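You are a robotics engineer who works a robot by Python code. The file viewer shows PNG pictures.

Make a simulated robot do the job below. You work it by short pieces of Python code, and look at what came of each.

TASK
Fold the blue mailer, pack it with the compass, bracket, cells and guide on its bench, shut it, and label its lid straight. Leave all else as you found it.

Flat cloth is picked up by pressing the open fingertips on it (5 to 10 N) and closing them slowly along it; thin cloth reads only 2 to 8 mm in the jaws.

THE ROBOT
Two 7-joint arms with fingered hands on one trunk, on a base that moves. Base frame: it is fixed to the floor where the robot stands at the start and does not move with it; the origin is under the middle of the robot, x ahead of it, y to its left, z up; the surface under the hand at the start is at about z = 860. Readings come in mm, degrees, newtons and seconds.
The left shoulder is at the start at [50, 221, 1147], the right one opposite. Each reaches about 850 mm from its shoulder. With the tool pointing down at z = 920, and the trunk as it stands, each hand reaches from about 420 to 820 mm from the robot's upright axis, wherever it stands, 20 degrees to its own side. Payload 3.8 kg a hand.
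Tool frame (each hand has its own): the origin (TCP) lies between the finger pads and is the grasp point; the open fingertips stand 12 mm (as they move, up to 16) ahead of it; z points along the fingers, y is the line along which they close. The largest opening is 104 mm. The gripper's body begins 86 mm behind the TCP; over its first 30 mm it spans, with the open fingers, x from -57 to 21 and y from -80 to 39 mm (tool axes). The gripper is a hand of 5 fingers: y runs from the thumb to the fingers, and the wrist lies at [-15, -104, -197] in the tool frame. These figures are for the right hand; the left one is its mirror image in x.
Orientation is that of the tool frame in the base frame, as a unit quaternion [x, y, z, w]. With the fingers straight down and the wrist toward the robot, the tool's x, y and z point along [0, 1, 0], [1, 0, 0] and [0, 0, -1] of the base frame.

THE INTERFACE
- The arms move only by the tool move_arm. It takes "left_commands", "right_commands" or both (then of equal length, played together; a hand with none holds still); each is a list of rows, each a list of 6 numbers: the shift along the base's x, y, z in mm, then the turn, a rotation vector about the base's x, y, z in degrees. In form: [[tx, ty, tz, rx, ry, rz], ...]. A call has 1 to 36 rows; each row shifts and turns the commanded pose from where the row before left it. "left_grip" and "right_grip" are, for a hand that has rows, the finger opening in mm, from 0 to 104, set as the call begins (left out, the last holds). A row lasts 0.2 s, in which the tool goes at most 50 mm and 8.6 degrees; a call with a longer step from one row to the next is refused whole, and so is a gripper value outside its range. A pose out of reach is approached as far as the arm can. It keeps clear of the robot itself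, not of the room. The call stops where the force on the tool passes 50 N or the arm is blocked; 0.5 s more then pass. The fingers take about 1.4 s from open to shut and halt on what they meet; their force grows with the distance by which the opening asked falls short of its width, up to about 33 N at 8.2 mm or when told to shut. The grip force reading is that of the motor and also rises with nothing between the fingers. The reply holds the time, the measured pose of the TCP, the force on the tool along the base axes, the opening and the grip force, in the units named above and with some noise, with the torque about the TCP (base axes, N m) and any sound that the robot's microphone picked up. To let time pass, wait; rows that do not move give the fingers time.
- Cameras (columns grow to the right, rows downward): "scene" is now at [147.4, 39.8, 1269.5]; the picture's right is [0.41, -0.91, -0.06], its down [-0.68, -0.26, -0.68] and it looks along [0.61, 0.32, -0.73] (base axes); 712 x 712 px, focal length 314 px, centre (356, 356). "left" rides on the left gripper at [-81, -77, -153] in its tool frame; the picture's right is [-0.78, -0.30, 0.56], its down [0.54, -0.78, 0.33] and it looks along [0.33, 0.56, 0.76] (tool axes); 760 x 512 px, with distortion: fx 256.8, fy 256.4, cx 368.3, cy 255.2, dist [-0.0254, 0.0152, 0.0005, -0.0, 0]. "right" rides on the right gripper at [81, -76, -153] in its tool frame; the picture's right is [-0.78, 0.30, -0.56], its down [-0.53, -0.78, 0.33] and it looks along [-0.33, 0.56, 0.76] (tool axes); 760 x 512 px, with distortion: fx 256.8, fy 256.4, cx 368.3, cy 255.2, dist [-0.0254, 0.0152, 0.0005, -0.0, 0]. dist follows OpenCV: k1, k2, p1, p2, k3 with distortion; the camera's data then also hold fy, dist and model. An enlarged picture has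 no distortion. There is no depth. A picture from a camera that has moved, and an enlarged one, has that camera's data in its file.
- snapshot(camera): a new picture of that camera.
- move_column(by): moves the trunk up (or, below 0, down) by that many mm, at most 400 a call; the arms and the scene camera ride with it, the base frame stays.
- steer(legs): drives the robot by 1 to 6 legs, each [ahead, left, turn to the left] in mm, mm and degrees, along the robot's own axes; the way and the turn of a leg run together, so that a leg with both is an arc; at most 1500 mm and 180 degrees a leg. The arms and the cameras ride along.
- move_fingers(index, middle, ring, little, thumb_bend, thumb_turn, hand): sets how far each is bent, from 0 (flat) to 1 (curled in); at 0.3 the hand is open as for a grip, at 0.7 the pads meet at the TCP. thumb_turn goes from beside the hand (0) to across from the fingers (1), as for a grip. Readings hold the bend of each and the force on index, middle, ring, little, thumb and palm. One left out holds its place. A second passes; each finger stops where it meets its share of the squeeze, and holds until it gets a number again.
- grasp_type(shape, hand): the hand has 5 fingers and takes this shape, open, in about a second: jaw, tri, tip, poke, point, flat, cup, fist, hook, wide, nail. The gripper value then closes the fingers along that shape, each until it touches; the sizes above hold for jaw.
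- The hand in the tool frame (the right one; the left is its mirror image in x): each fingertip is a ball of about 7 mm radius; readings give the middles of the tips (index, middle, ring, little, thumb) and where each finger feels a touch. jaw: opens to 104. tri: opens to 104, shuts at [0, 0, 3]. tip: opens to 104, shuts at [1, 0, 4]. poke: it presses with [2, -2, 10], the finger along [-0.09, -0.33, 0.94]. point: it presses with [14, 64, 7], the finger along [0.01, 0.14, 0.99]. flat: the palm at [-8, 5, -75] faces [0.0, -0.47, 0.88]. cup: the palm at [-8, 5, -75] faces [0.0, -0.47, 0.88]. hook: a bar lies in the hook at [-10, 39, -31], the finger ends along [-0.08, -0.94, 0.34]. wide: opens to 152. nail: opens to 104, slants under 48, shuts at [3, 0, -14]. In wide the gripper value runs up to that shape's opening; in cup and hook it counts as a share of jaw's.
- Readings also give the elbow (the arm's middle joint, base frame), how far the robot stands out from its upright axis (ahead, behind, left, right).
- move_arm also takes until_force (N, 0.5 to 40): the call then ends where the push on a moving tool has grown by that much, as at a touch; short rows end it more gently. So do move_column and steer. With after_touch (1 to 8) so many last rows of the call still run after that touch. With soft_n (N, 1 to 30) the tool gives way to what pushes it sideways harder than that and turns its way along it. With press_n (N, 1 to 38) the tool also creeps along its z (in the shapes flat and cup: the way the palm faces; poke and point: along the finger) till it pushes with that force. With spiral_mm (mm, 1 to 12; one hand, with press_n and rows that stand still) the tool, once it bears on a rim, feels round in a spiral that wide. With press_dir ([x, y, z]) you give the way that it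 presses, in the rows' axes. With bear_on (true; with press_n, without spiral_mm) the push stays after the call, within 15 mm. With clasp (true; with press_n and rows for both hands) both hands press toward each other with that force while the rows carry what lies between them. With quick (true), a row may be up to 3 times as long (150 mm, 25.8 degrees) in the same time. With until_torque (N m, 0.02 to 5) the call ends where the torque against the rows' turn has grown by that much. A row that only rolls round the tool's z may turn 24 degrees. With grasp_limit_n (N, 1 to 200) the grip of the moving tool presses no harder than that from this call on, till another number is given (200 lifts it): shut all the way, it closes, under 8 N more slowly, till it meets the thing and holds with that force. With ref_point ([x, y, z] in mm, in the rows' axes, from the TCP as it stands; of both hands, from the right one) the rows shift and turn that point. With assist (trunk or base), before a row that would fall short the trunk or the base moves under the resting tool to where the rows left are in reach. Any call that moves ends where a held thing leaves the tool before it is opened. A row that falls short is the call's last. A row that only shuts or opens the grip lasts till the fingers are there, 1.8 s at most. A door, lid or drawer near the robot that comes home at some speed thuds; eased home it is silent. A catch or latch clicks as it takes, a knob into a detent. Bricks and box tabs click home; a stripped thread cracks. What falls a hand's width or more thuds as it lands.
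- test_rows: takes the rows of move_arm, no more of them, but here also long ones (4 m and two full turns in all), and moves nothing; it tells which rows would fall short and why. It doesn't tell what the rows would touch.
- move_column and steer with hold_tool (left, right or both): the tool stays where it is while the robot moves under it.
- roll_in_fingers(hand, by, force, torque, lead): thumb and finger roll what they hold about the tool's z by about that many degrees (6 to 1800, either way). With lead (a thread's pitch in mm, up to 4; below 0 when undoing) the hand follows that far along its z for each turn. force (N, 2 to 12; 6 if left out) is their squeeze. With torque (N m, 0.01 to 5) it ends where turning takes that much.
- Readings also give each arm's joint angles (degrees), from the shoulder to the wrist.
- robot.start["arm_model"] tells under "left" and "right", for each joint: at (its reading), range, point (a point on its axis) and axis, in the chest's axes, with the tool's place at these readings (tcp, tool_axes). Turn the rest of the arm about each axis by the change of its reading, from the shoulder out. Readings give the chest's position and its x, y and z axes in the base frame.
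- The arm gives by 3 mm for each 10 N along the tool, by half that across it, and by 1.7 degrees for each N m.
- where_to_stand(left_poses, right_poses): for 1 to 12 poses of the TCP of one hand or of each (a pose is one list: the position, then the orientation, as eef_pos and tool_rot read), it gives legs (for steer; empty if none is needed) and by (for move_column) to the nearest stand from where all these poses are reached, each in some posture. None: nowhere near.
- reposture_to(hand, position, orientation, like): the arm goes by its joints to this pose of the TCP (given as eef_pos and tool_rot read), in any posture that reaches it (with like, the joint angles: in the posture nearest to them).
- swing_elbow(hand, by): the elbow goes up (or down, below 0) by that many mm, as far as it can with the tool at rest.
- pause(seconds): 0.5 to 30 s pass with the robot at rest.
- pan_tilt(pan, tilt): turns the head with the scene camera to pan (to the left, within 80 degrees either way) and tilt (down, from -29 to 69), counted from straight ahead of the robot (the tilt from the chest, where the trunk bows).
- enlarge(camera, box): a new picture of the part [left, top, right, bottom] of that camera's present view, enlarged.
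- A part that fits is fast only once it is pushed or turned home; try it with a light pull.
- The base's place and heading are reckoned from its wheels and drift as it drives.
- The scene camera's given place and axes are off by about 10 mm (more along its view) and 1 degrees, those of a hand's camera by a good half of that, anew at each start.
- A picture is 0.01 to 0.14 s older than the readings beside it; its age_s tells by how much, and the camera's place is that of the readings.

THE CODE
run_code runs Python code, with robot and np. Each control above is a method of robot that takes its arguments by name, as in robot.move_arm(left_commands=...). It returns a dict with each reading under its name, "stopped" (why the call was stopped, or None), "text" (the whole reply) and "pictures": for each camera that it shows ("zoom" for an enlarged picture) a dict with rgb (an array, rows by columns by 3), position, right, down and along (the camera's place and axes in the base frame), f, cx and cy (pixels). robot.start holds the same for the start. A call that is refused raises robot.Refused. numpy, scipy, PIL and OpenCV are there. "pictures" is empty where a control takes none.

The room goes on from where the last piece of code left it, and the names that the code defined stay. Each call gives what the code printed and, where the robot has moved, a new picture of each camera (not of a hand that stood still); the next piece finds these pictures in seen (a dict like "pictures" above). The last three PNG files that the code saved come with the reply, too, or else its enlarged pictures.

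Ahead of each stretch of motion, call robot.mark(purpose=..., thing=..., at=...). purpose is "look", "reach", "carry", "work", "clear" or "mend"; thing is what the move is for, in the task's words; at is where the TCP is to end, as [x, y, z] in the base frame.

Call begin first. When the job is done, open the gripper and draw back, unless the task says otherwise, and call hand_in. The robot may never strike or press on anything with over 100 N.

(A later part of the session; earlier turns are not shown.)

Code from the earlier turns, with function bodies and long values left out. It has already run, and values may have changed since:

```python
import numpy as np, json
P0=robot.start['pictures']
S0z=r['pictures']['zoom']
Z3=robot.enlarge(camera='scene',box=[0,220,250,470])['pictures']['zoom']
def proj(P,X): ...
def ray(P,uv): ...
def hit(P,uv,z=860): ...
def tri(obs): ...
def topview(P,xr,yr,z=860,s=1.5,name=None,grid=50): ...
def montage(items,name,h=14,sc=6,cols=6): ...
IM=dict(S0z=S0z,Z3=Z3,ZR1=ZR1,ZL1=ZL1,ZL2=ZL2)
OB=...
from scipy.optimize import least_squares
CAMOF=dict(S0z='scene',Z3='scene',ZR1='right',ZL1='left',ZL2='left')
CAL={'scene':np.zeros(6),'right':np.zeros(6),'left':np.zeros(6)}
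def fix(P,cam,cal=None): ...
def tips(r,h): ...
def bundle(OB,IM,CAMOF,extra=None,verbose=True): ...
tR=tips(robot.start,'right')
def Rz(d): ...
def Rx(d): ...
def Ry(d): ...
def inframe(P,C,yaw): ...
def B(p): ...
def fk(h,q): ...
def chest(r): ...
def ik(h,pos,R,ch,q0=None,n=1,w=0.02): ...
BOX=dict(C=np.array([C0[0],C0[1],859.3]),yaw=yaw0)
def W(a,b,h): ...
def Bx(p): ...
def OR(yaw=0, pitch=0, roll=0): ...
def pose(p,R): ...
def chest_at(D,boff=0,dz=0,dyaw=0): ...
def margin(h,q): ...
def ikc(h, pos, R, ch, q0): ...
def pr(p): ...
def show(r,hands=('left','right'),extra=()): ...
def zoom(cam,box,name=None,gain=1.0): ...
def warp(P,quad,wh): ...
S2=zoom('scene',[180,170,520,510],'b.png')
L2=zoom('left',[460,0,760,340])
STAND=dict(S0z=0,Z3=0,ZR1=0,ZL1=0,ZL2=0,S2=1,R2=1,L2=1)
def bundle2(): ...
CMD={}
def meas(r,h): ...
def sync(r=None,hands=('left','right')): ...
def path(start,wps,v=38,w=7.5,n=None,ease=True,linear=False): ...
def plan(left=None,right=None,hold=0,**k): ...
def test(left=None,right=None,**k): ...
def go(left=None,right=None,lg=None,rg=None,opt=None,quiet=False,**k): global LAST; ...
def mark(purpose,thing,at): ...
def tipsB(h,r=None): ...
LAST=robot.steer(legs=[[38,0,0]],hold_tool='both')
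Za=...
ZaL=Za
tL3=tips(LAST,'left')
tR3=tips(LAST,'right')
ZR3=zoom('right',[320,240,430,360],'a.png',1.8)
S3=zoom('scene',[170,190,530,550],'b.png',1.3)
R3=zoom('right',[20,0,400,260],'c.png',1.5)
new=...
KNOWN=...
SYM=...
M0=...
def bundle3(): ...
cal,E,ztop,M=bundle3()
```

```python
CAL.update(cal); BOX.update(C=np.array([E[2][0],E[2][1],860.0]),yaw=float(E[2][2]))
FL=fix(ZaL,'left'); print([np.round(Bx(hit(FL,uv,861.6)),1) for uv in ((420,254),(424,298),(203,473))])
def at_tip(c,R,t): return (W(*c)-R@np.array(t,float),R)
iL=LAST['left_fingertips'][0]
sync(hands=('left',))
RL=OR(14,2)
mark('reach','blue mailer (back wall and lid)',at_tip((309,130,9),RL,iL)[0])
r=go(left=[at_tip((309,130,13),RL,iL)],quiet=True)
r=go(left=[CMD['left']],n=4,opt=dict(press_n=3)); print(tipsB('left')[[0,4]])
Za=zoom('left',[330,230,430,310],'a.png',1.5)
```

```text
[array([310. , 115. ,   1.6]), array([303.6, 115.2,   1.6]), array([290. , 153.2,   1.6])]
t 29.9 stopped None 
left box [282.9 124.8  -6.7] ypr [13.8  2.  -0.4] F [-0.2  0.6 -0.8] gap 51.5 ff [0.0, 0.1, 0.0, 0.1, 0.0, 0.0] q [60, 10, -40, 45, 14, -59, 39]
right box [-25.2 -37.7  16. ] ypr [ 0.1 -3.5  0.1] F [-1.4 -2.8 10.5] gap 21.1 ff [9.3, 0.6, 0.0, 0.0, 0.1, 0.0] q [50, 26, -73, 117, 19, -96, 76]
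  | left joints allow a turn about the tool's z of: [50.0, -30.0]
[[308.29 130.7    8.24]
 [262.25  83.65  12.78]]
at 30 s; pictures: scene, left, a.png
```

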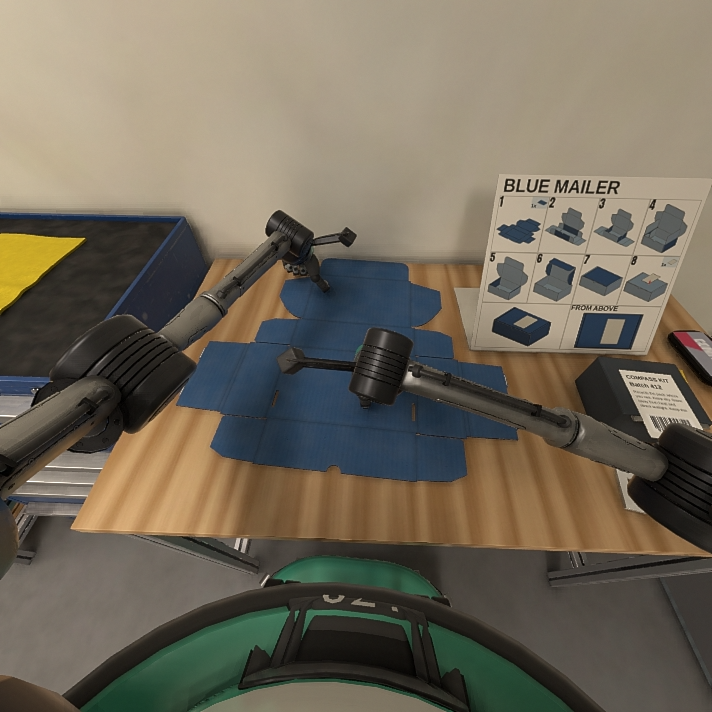

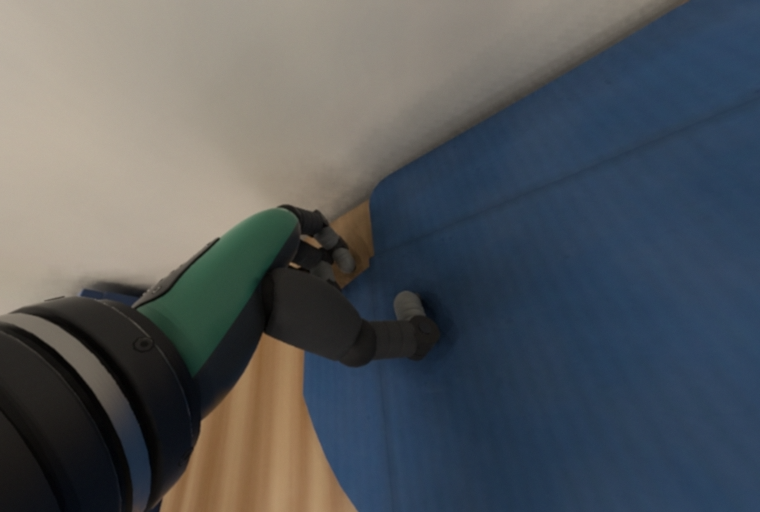

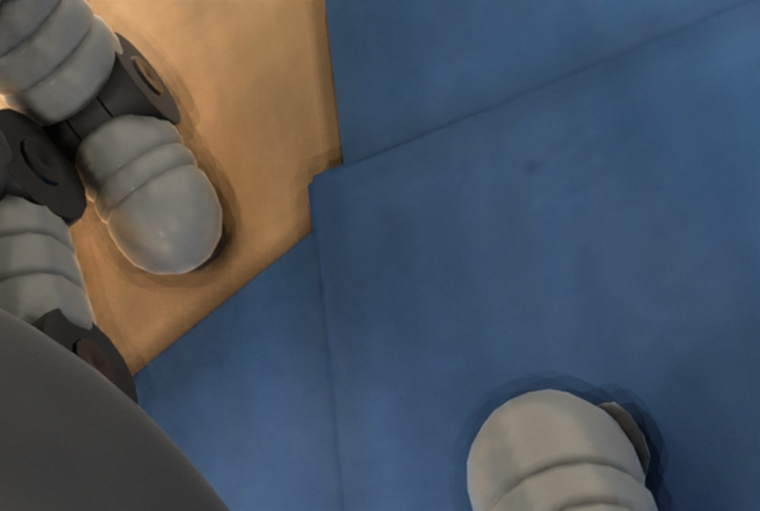

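```python
mark('work','blue mailer (back wall and lid)',CMD['left'][0]+Rz(BOX['yaw']+14)@np.array([-8,0,0]))
d=Rz(BOX['yaw']+14)@np.array([-1,0,0.])
rows=[[0]*6]*3+[list(d*1.1)+[0,0,0]]*8+[[0]*6]*2
r=LAST=robot.move_arm(left_commands=rows,press_n=3); show(r); sync(hands=('left',)); print(tipsB('left')[[0,4]],r['left_fingertips'][0]); print(r['text'][-500:])
Za=zoom('left',[330,230,430,310],'a.png',1.5)
```

```text
t 33.1 stopped None 
left box [275.3 122.3  -8.8] ypr [13.8  2.3 -0.5] F [ 2.5 -0.4  3.1] gap 54.0 ff [4.2, 0.1, 0.1, 0.0, 0.1, 0.1] q [58, 11, -40, 50, 14, -60, 40]
right box [-25.7 -39.3  15.4] ypr [ 0.2 -3.5  0.1] F [-2.4 -3.4 10.5] gap 21.9 ff [8.2, 1.8, 0.1, 0.0, 0.0, 0.0] q [50, 26, -73, 117, 19, -96, 76]
  | left joints allow a turn about the tool's z of: [50.0, -30.0]
[[301.48 128.49   5.98]
 [256.68  77.02  11.28]] [-0.3, 27.5, -13.7]
10.3, 17.6, 12.7], [-6.4, 15.4, 11.8], -, -, -]
right_joint angles: [50.4, 26.1, -73.0, 117.4, 19.4, -95.7, 76.4]
right_elbow: [370.0, -53.4, 1024.7]
left joints allow a turn about the tool's z of: [50.0, -30.0]
trunk travel left (down, up): [-285.0, 171.0]
robot x, y, heading: [226.9, 320.2, -14.9]
stands out: [771.0, 364.0, 348.0, 382.0]
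chest position: [217.3, 323.2, 1214.4]
chest axes: [[0.9644, -0.253, -0.0773], [0.2537, 0.9673, 0.0005], [0.0746, -0.0201, 0.997]]
head pan, tilt: [5.0, 46.1]
at 33 s; pictures: scene, left, a.png
```

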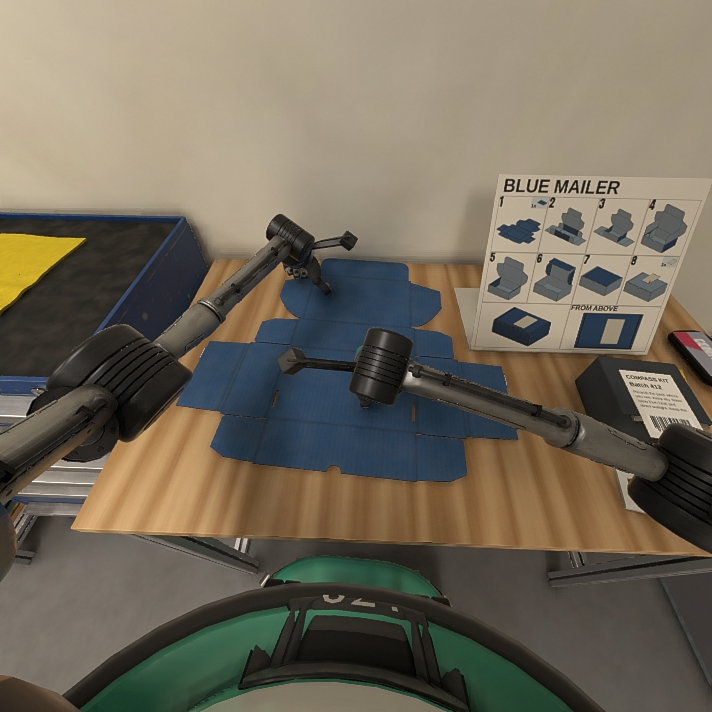

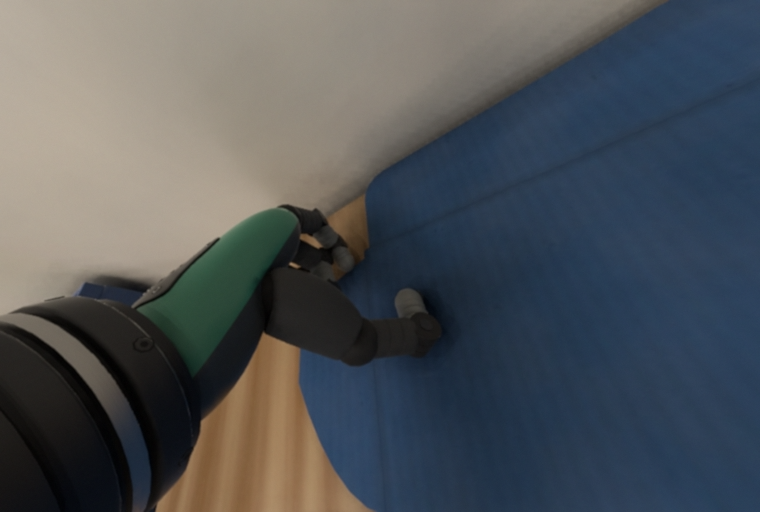

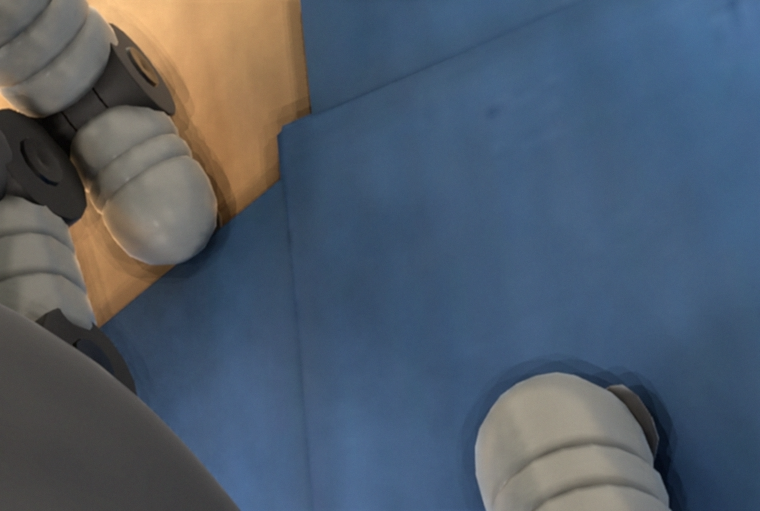

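```python
print([l for l in r['text'].split('\n') if 'touch' in l]); print([k for k in r if 'touch' in k])
Za=zoom('left',[335,240,375,280],'a.png',1.8)
Zb=zoom('right',[270,0,400,60],'b.png',1.5)
```

```text
['left_touch: [[-4.2, 25.2, -7.7], -, -, -, -]', 'right_touch: [[10.3, 17.6, 12.7], [-6.4, 15.4, 11.8], -, -, -]']
['left_touch', 'right_touch']
at 33 s; pictures: a.png, b.png
```

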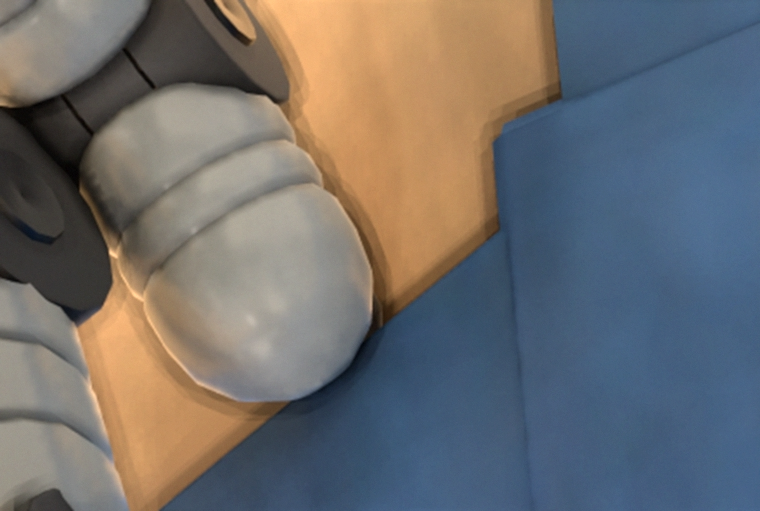

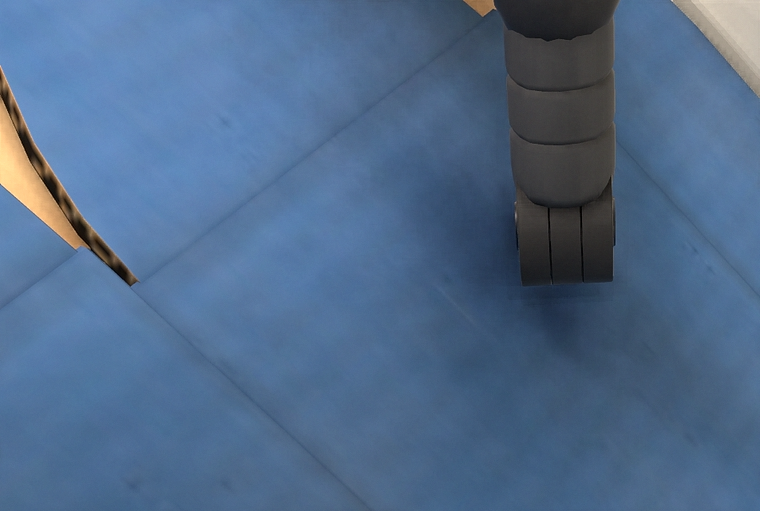

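```python
mark('work','blue mailer (back wall and lid)',W(270,122,40))
rows=[list(d*1.0)+[0,0,0]]*2+[[0]*6]*1
r=LAST=robot.move_arm(left_commands=rows,press_n=3); show(r,('left',)); print(tipsB('left')[0],r['left_touch'])
c=tipsB('left')[0]; rad=np.hypot(c[0]-79,c[2]-1); a0=np.degrees(np.arctan2(c[2]-1,c[0]-79))
angs=a0+np.array([0,0.5,1.5,3,5,7.5,10,12])
pts=np.array([W(79+rad*np.cos(np.radians(t)),c[1],1+rad*np.sin(np.radians(t))) for t in angs])
rows=np.hstack([np.diff(pts,axis=0),np.zeros((len(pts)-1,3))]).tolist()
r=LAST=robot.move_arm(left_commands=rows,press_n=2.5,press_dir=list(Rz(BOX['yaw'])@np.array([-1,0,-0.1]))); show(r); sync(hands=('left',)); print(tipsB('left')[[0,4]],r['left_touch'])
Za=zoom('left',[330,230,430,310],'a.png',1.5)
```

```text
t 34.2 stopped None 
left box [274.8 120.5  -8.4] ypr [13.8  2.3 -0.5] F [3.  0.7 3.7] gap 54.2 ff [5.1, 0.0, 0.0, 0.0, 0.3, 0.0] q [58, 11, -40, 50, 13, -60, 41]
  | left joints allow a turn about the tool's z of: [50.0, -30.0]
[304.11 126.64   7.21] [[-2.6, 26.0, -7.2], None, None, None, None]
t 36.2 stopped None 
left box [267.7 122.1  38.2] ypr [13.7  1.9 -0.2] F [ 0.1 -0.1  0.4] gap 51.8 ff [0.0, 0.1, 0.0, 0.1, 0.0, 0.1] q [58, 13, -39, 59, 15, -68, 40]
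right box [-26.7 -38.2  16.1] ypr [ 0.2 -3.5  0.2] F [-2.9 -2.  10.4] gap 21.0 ff [10.7, 0.1, 0.0, 0.0, 0.0, 0.0] q [50, 26, -73, 118, 19, -96, 76]
  | left joints allow a turn about the tool's z of: [60.0, -40.0]
Traceback (most recent call last):
  File "code29", line 9, in <module>
    r=LAST=robot.move_arm(left_commands=rows,press_n=2.5,press_dir=list(Rz(BOX['yaw'])@np.array([-1,0,-0.1]))); show(r); sync(hands=('left',)); print(tipsB('left')[[0,4]],r['left_touch'])
                                                                                                                                                                           ~^^^^^^^^^^^^^^
KeyError: 'left_touch'
at 36 s; pictures: scene, left
```

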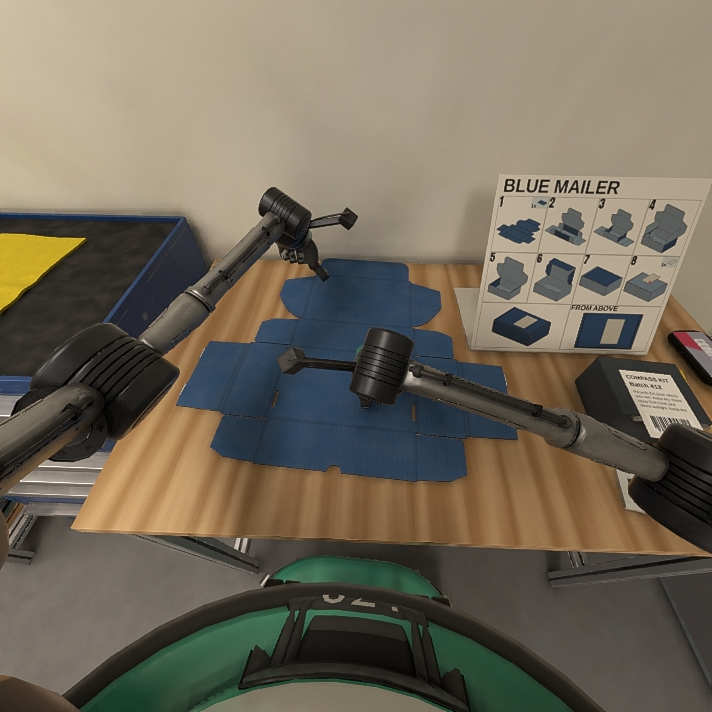

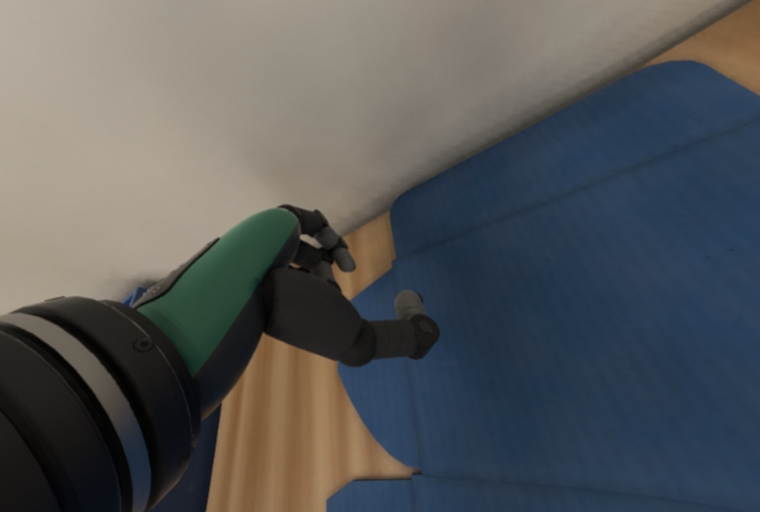

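```python
sync()
mark('mend','blue mailer (back wall and lid)',at_tip((307,130,7),OR(19,2),iL)[0])
r=go(right=[CMD['right']],n=3,opt=dict(press_n=17,bear_on=True),quiet=True)
RL=OR(19,2)
r=go(left=[at_tip((306,131,25),RL,iL),at_tip((308,131,7.5),RL,iL)],v=20,quiet=True)
d=Rz(BOX['yaw']+19)@np.array([-1,0,0.])
rows=[[0]*6]*3+[list(d*1.6)+[0,0,0]]*9+[[0]*6]*2
r=LAST=robot.move_arm(left_commands=rows,press_n=4); show(r); sync(hands=('left',)); print(tipsB('left')[[0,4]],r['left_fingertips'][0],r.get('left_touch'))
Za=zoom('left',[330,235,390,280],'a.png',1.8)
```

```text
t 41.5 stopped None 
left box [272.  117.4  -8.1] ypr [19.   2.6 -0.1] F [ 6.5 -0.2  4.4] gap 55.7 ff [7.7, 0.0, 0.0, 0.0, 0.1, 0.0] q [58, 9, -40, 50, 8, -63, 47]
right box [-25.  -38.7  14.9] ypr [ 0.2 -3.2  0.6] F [-1.5 -1.8 16.5] gap 21.7 ff [16.0, 0.6, 0.0, 0.0, 0.0, 0.1] q [50, 26, -73, 118, 19, -95, 76]
  | left joints allow a turn about the tool's z of: [60.0, -30.0]
[[302.6  126.18   7.35]
 [255.89  72.76  11.92]] [-1.7, 32.4, -14.0] [[-0.9, 27.6, -7.8], None, None, None, None]
at 41 s; pictures: scene, left, a.png
```

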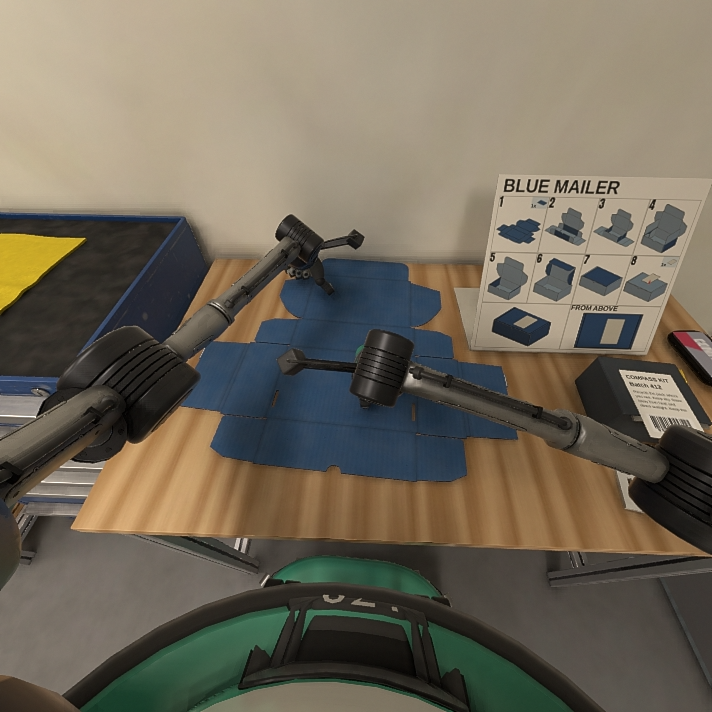

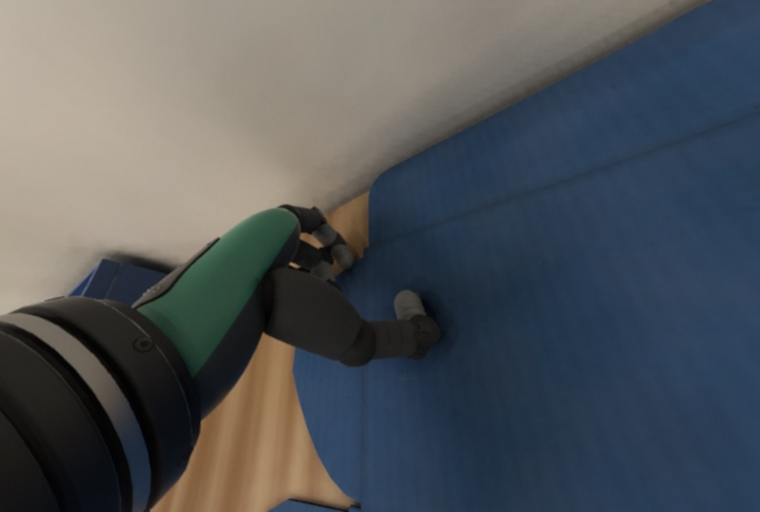

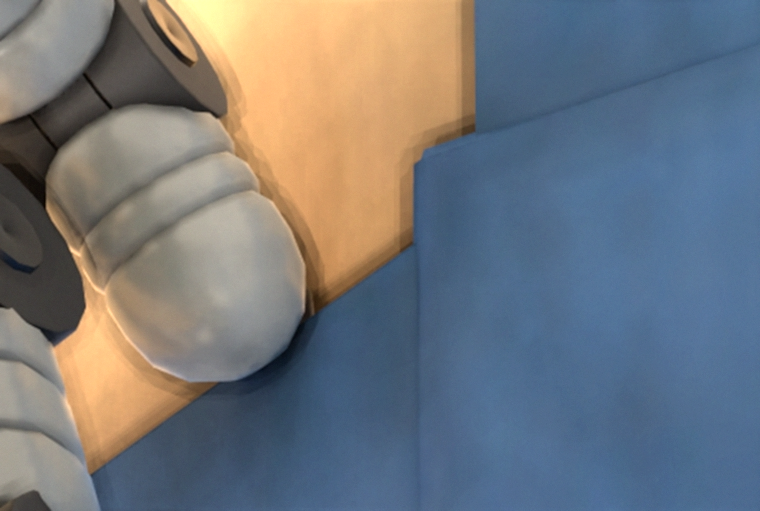

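```python
mark('work','blue mailer (back wall and lid)',CMD['left'][0]+[0,0,14])
rows=[[0,0,z,0,0,0] for z in (1.5,1.5,2,3,3,3)]+[[0]*6]*2
r=LAST=robot.move_arm(left_commands=rows); show(r); sync(hands=('left',)); print(tipsB('left')[[0,4]],r['left_fingertips'][0],r.get('left_touch'))
Za=zoom('left',[330,235,390,280],'a.png',1.8)
```

```text
t 43.2 stopped None 
left box [271.4 118.4   3.8] ypr [19.   2.2  0.2] F [ 3.9  1.4 -0.9] gap 55.9 ff [4.4, 0.0, 0.0, 0.0, 0.1, 0.0] q [58, 10, -40, 51, 9, -65, 46]
right box [-24.4 -38.7  15. ] ypr [ 0.  -2.9  0.6] F [-1.3 -2.5 17.5] gap 19.8 ff [17.8, 0.1, 0.1, 0.1, 0.0, 0.0] q [50, 26, -73, 118, 19, -95, 76]
  | left joints allow a turn about the tool's z of: [60.0, -30.0]
[[301.45 127.12  17.7 ]
 [255.37  73.67  23.86]] [-1.5, 31.8, -12.7] [[3.1, 27.7, -5.9], None, None, None, None]
at 43 s; pictures: scene, left, a.png
```

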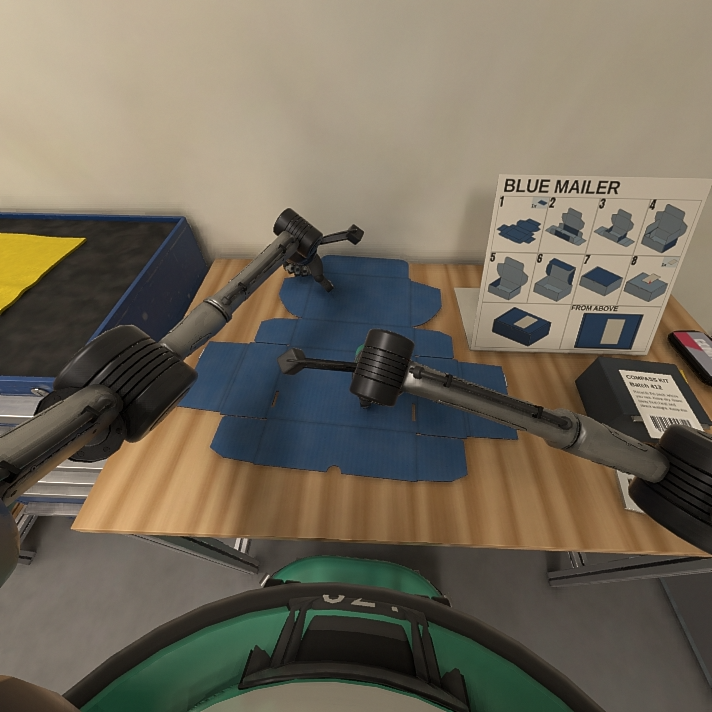

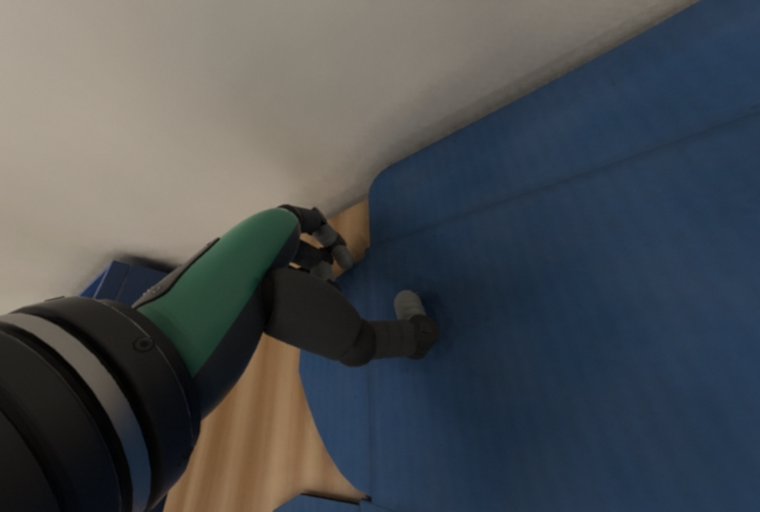

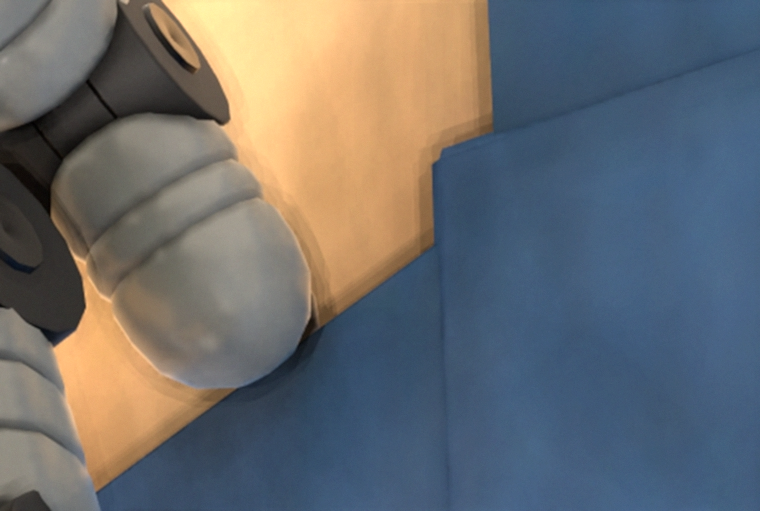

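```python
def arc_rows(h,hinge,r0,t0,t1,r1,step=4.0,sgn=1,ease=True):
    n=int(np.ceil(abs(t1-t0)/step)); wt=np.ones(n)
    if ease and n>=4: wt[0]=0.5; wt[-1]=0.6
    s=np.concatenate([[0],np.cumsum(wt)])/wt.sum(); t=np.radians(t0+(t1-t0)*s); rr=r0+(r1-r0)*s
    pts=np.array([W(hinge[0]+sgn*q*np.cos(u),0,hinge[1]+q*np.sin(u)) for q,u in zip(rr,t)])
    return np.hstack([np.diff(pts,axis=0),np.zeros((n,3))])
rows=arc_rows('left',(79,1),218.2,2.7,30,216,step=3.5)
mark('work','blue mailer (back wall and lid)',CMD['left'][0]+rows[:,:3].sum(0))
r=LAST=robot.move_arm(left_commands=rows.tolist()+[[0]*6]*2); show(r); sync(hands=('left',)); print(tipsB('left')[[0,4]],r['left_fingertips'][0],r.get('left_touch'))
Za=zoom('left',[330,235,390,280],'a.png',1.8)
```

```text
t 45.5 stopped None 
left box [238.6 117.5 100.7] ypr [19.   2.2  0.2] F [-0.7  0.   0.4] gap 51.8 ff [0.0, 0.0, 0.1, 0.0, 0.0, 0.1] q [57, 15, -36, 73, 11, -84, 45]
right box [-25.  -37.6  16.3] ypr [ 0.2 -2.9  0.6] F [-1.9 -0.9 17.1] gap 20.8 ff [16.9, 0.2, 0.0, 0.0, 0.0, 0.0] q [50, 26, -73, 118, 19, -95, 76]
  | left joints allow a turn about the tool's z of: [90.0, -60.0]
[[263.44 125.15 115.2 ]
 [222.62  72.77 120.76]] [-0.8, 26.5, -13.5] None
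at 45 s; pictures: scene, left, a.png
```

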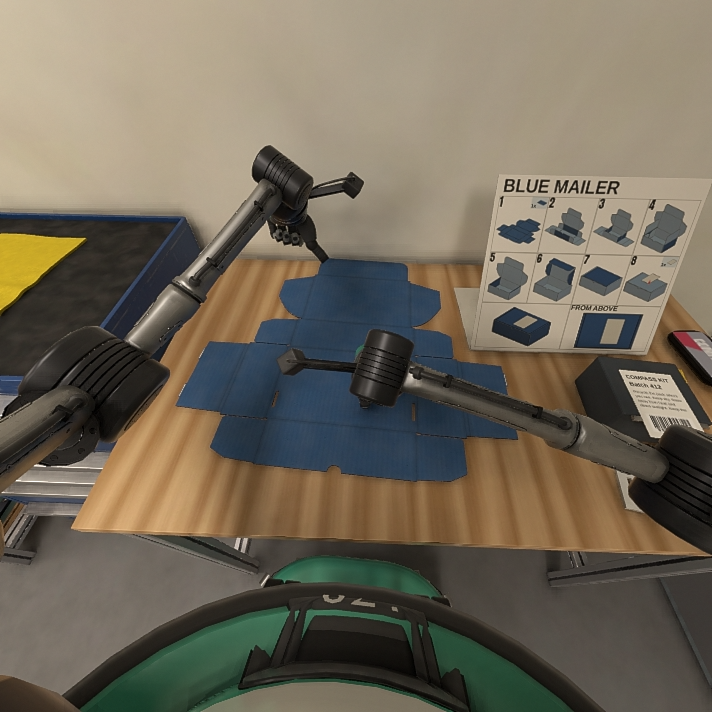

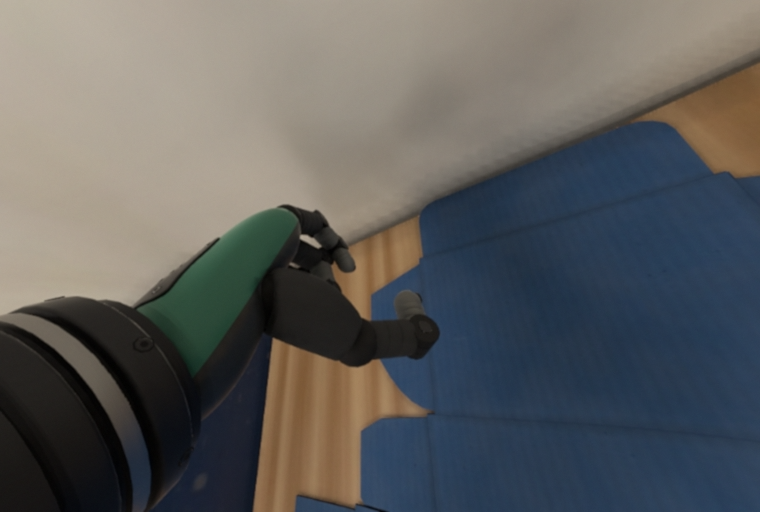

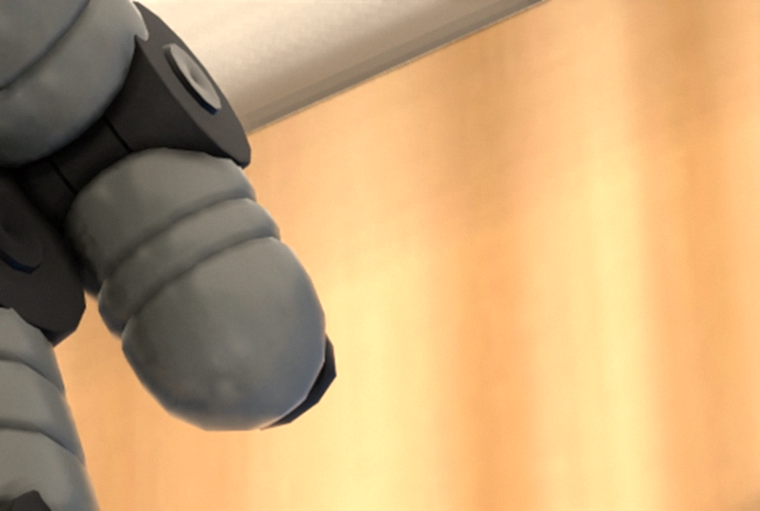

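```python
Ra=zoom('right',[170,0,480,150],'a.png',1.6)
Sa=zoom('scene',[240,240,460,400],'b.png',1.4)
La=zoom('left',[330,90,760,512],'c.png',1.5)
def Bh(P,uv,h=1.6): return np.round(Bx(hit(fix(P,P['cam']),uv,BOX['C'][2]+h)),1)
```

```text
at 45 s; pictures: a.png, b.png, c.png
```

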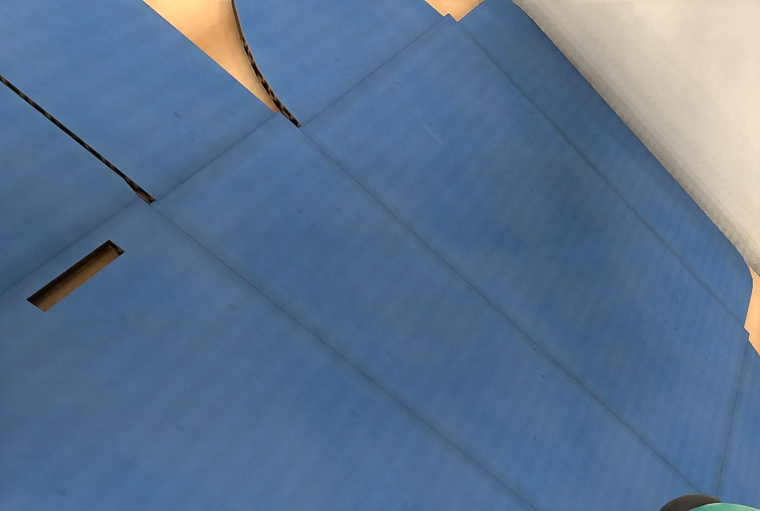

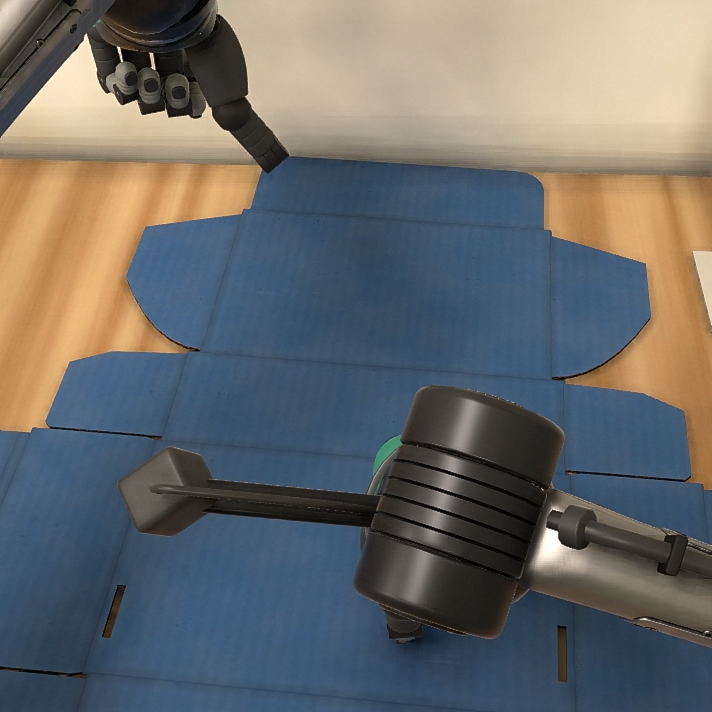

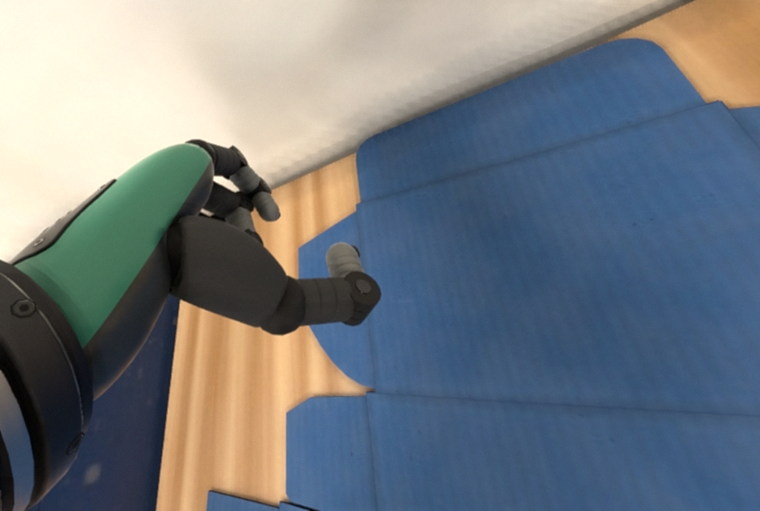

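```python
for nm,obs in dict(lidL=[(Ra,(447,14)),(Sa,(244,208)),(La,(356,204))],lidR=[(Sa,(551,230)),(La,(720,100)),(Ra,(744,328))],wingL1=[(Sa,(145,227)),(La,(298,247))],earBL1=[(Sa,(69,361)),(La,(286,413))],lidcrL=[(Ra,(301,125)),(Sa,(199,350)),(La,(373,390))]).items():
    print(nm,[Bh(P,uv) for P,uv in obs],np.round(Bx(tri([(fix(P,P['cam']),uv) for P,uv in obs])[0]),1))
print('table back',Bh(La,(280,187),0),Bh(La,(355,152),0),Bh(Sa,(0,160),0),Bh(Sa,(250,164),0),Bh(Sa,(700,175),0))
print('tuck',Bh(La,(380,133)),Bh(La,(630,39)))
print(LAST['left_bend'],LAST['left_fingertips'])
```

```text
lidL [array([310.6, 115. ,   1.6]), array([311.8, 116. ,   1.6]), array([309.1, 116.7,   1.6])] [308.4 115.2   3.3]
lidR [array([ 311.9, -114.5,    1.6]), array([ 310.3, -114.4,    1.6]), array([ 310.3, -110.4,    1.6])] [ 311.1 -113.2    1.6]
wingL1 [array([280.9, 184.3,   1.6]), array([278.9, 185.8,   1.6])] [277.6 183.3   4.6]
earBL1 [array([138.7, 199. ,   1.6]), array([133.8, 199.6,   1.6])] [134.5 196.6   5.8]
lidcrL [array([160.8, 115.1,   1.6]), array([158.3, 117. ,   1.6]), array([154.7, 118.1,   1.6])] [155.1 115.1   5.4]
table back [360. 213.   0.] [369.5 112.6   0. ] [352.6 319.9   0. ] [370.3 122.3   0. ] [ 396.9 -231.6    0. ]
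tuck [379.7  83.    1.6] [375.9 -99.7   1.6]
[0.64, 0.93, 0.95, 0.96, 0.43, 0.76] [[-0.8, 26.5, -13.5], [9.5, -3.7, -46.6], [25.5, -7.5, -56.3], [37.2, -8.2, -61.8], [-37.0, -28.9, -21.3]]
at 45 s; pictures: none, as the robot has not moved
```

```python
mark('mend','blue mailer (back wall and lid)',at_tip((308,131,7.5),RL,iL)[0])
LAST=robot.move_fingers(middle=0.12,hand='left'); print(LAST['left_fingertips'],LAST['left_bend'])
t=np.array(LAST['left_fingertips']); p,R=at_tip((308,131,7.5),RL,iL); print([np.round(Bx(p+R@x)) for x in t])
```

```text
[[-2.2, 28.9, -13.2], [11.3, 16.7, -14.2], [25.5, -7.5, -56.3], [37.2, -8.2, -61.8], [-37.0, -28.9, -21.3]] [0.63, 0.72, 0.95, 0.96, 0.43, 0.76]
[array([311., 130.,   7.]), array([295., 139.,   7.]), array([266., 144.,  49.]), array([261., 155.,  54.]), array([267.,  78.,  13.])]
at 47 s; pictures: scene
```

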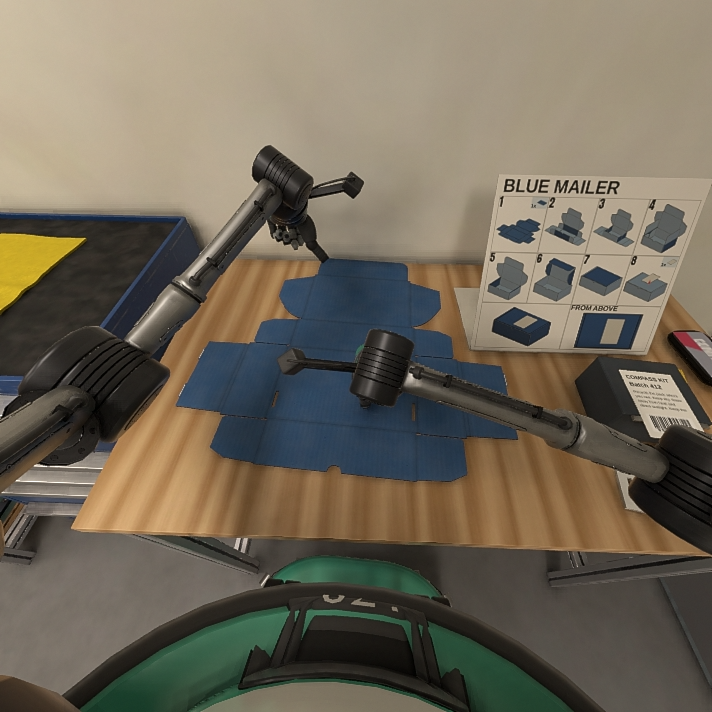

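```python
print(LAST['left_finger forces'],LAST.get('left_touch'))
LAST=robot.pause(seconds=0.5); print(LAST['left_fingertips'],LAST['left_bend'],LAST['left_finger forces'],LAST.get('left_touch'))
Za=zoom('left',[280,190,400,320],'a.png',1.8)
```

```text
[0.0, 0.0, 0.1, 0.0, 0.0, 0.0] None
[[-2.5, 27.0, -14.2], [10.8, 41.0, -6.8], [25.5, -7.5, -56.3], [37.2, -8.2, -61.8], [-37.0, -28.9, -21.3]] [0.65, 0.48, 0.95, 0.96, 0.43, 0.73] [0.0, 0.0, 0.1, 0.0, 0.0, 0.1] None
at 47 s; pictures: scene, a.png
```

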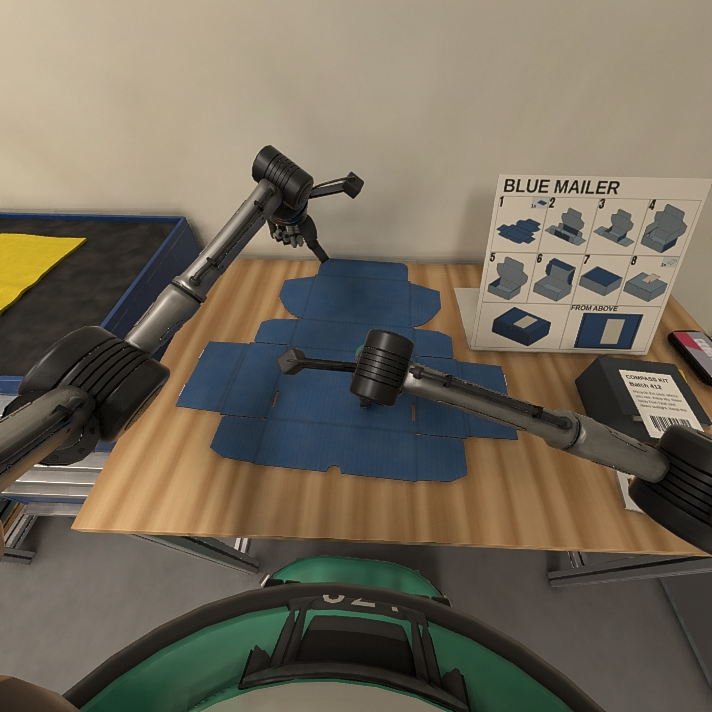

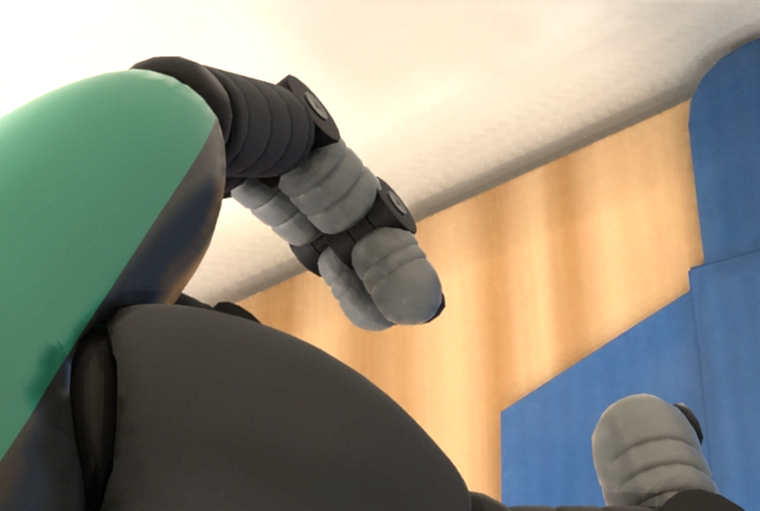

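```python
LAST=robot.pause(seconds=1.0); print(LAST['left_fingertips'],LAST['left_bend'],LAST['left_finger forces'],LAST.get('left_touch'))
```

```text
[[-1.4, 27.0, -14.0], [10.2, 69.0, -1.2], [25.5, -7.5, -56.3], [37.2, -8.2, -61.8], [-37.0, -28.9, -21.3]] [0.65, 0.24, 0.95, 0.96, 0.43, 0.72] [0.0, 0.1, 0.1, 0.0, 0.1, 0.0] None
at 48 s; pictures: scene
```

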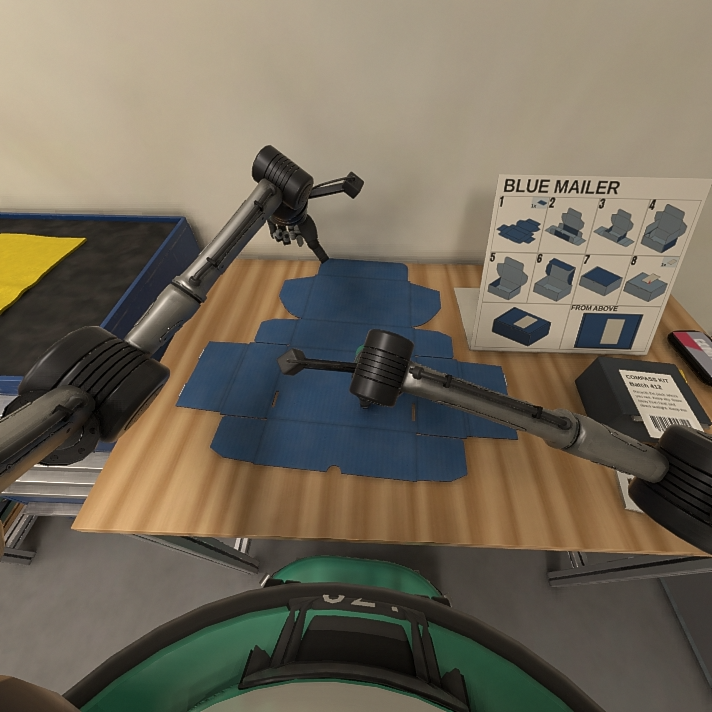

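```python
sync(hands=('left',))
r=go(left=[at_tip((298,131,50),RL,iL),at_tip((307,131,24),RL,iL)],v=25,quiet=True)
print(LAST['left_fingertips'],LAST['left_bend']); print(tipsB('left'))
```

```text
[[-1.4, 27.0, -14.0], [11.0, 89.2, -5.1], [25.5, -7.5, -56.3], [37.2, -8.2, -61.8], [-37.0, -28.9, -21.3]] [0.65, 0.12, 0.95, 0.96, 0.43, 0.72]
[[304.66 129.26  24.62]
 [359.69 161.37  18.15]
 [261.81 142.81  65.65]
 [257.14 153.56  71.15]
 [263.19  77.29  29.66]]
at 50 s; pictures: scene, left
```

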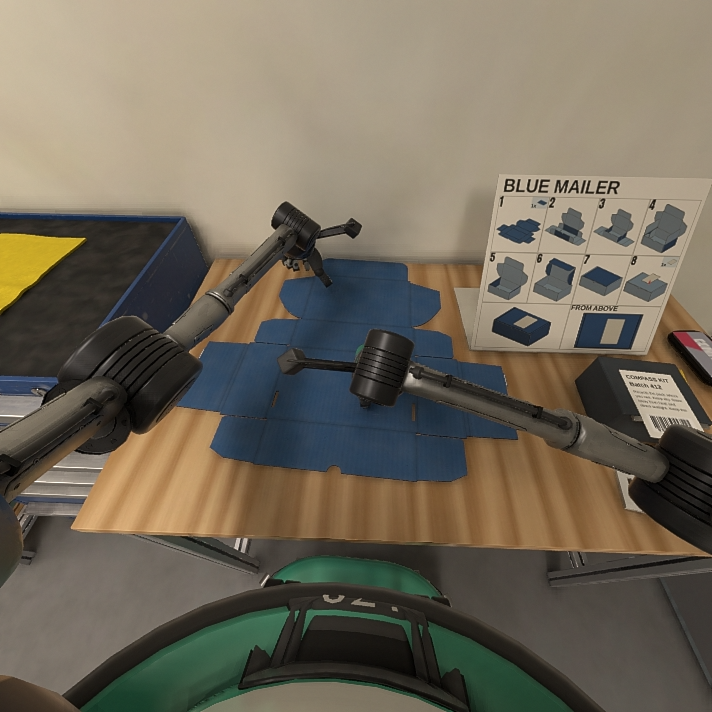

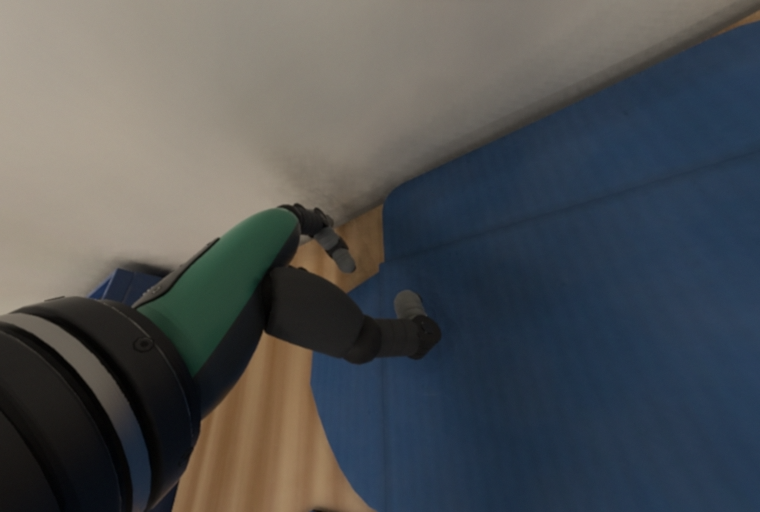

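```python
print(Bx(tri([(fix(P0['scene'],'scene'),(331,161)),(fix(P0['left'],'left'),(285,117)),(fix(L2,'left'),(157,235)),(fix(S2,'scene'),(24,80))])[0]))
LAST=robot.move_fingers(middle=0.03,hand='left'); show(LAST,('left',)); print(LAST['left_fingertips'],LAST['left_bend']); print(tipsB('left'))
```

```text
[357.54 423.11 103.26]
t 51.2 stopped None 
left box [277.9 123.    7.4] ypr [19.3  1.7  0. ] F [-8.1 -2.2 -2.3] gap 51.2 ff [0.1, 8.2, 0.0, 0.0, 0.0, 0.1] q [60, 8, -38, 48, 8, -64, 44]
[[-1.4, 27.0, -14.0], [9.7, 102.4, -15.7], [25.5, -7.5, -56.3], [37.2, -8.2, -61.8], [-37.0, -28.9, -21.3]] [0.65, 0.03, 0.95, 0.96, 0.43, 0.72]
[[303.41 130.47  22.2 ]
 [370.8  165.88  26.14]
 [260.78 144.    63.46]
 [256.1  154.75  68.94]
 [262.27  78.3   27.82]]
at 51 s; pictures: scene
```

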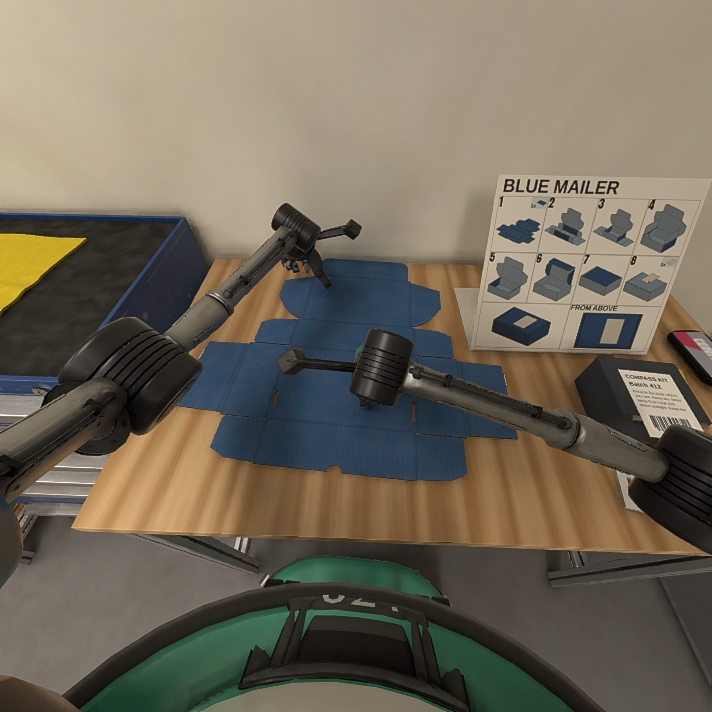

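```python
LAST=robot.move_fingers(middle=0.06,hand='left'); show(LAST,('left',)); print(LAST['left_fingertips'][:2]); sync(hands=('left',))
iL=[-1.0,26.8,-14.0]
RL=OR(23,2.5)
r=go(left=[at_tip((306.5,131,8.5),RL,iL)],v=10,hold=1); print(tipsB('left')[[0,1,4]])
```

```text
t 52.2 stopped None 
left box [279.8 123.4   8.4] ypr [18.9  2.2  0. ] F [0.2 0.1 0. ] gap 51.2 ff [0.1, 0.0, 0.0, 0.0, 0.0, 0.0] q [60, 8, -38, 48, 8, -64, 44]
[[-1.4, 27.0, -14.0], [11.1, 96.9, -11.0]]
t 53.0 stopped None 
left box [283.4 120.8  -5.8] ypr [23.2  2.4  0.1] F [-0.2  0.1  0.3] gap 51.2 ff [0.0, 0.0, 0.0, 0.1, 0.1, 0.0] q [61, 5, -38, 42, 5, -63, 49]
right box [-25.5 -38.7  15.2] ypr [ 0.1 -3.   0.7] F [-0.3 -2.2 17.2] gap 21.5 ff [16.6, 0.0, 0.1, 0.0, 0.0, 0.0] q [50, 26, -73, 118, 19, -95, 76]
  | left joints allow a turn about the tool's z of: [60.0, -20.0]
[[308.2  129.86   9.3 ]
 [368.94 169.76   9.87]
 [270.57  75.04  14.23]]
at 53 s; pictures: scene, left
```

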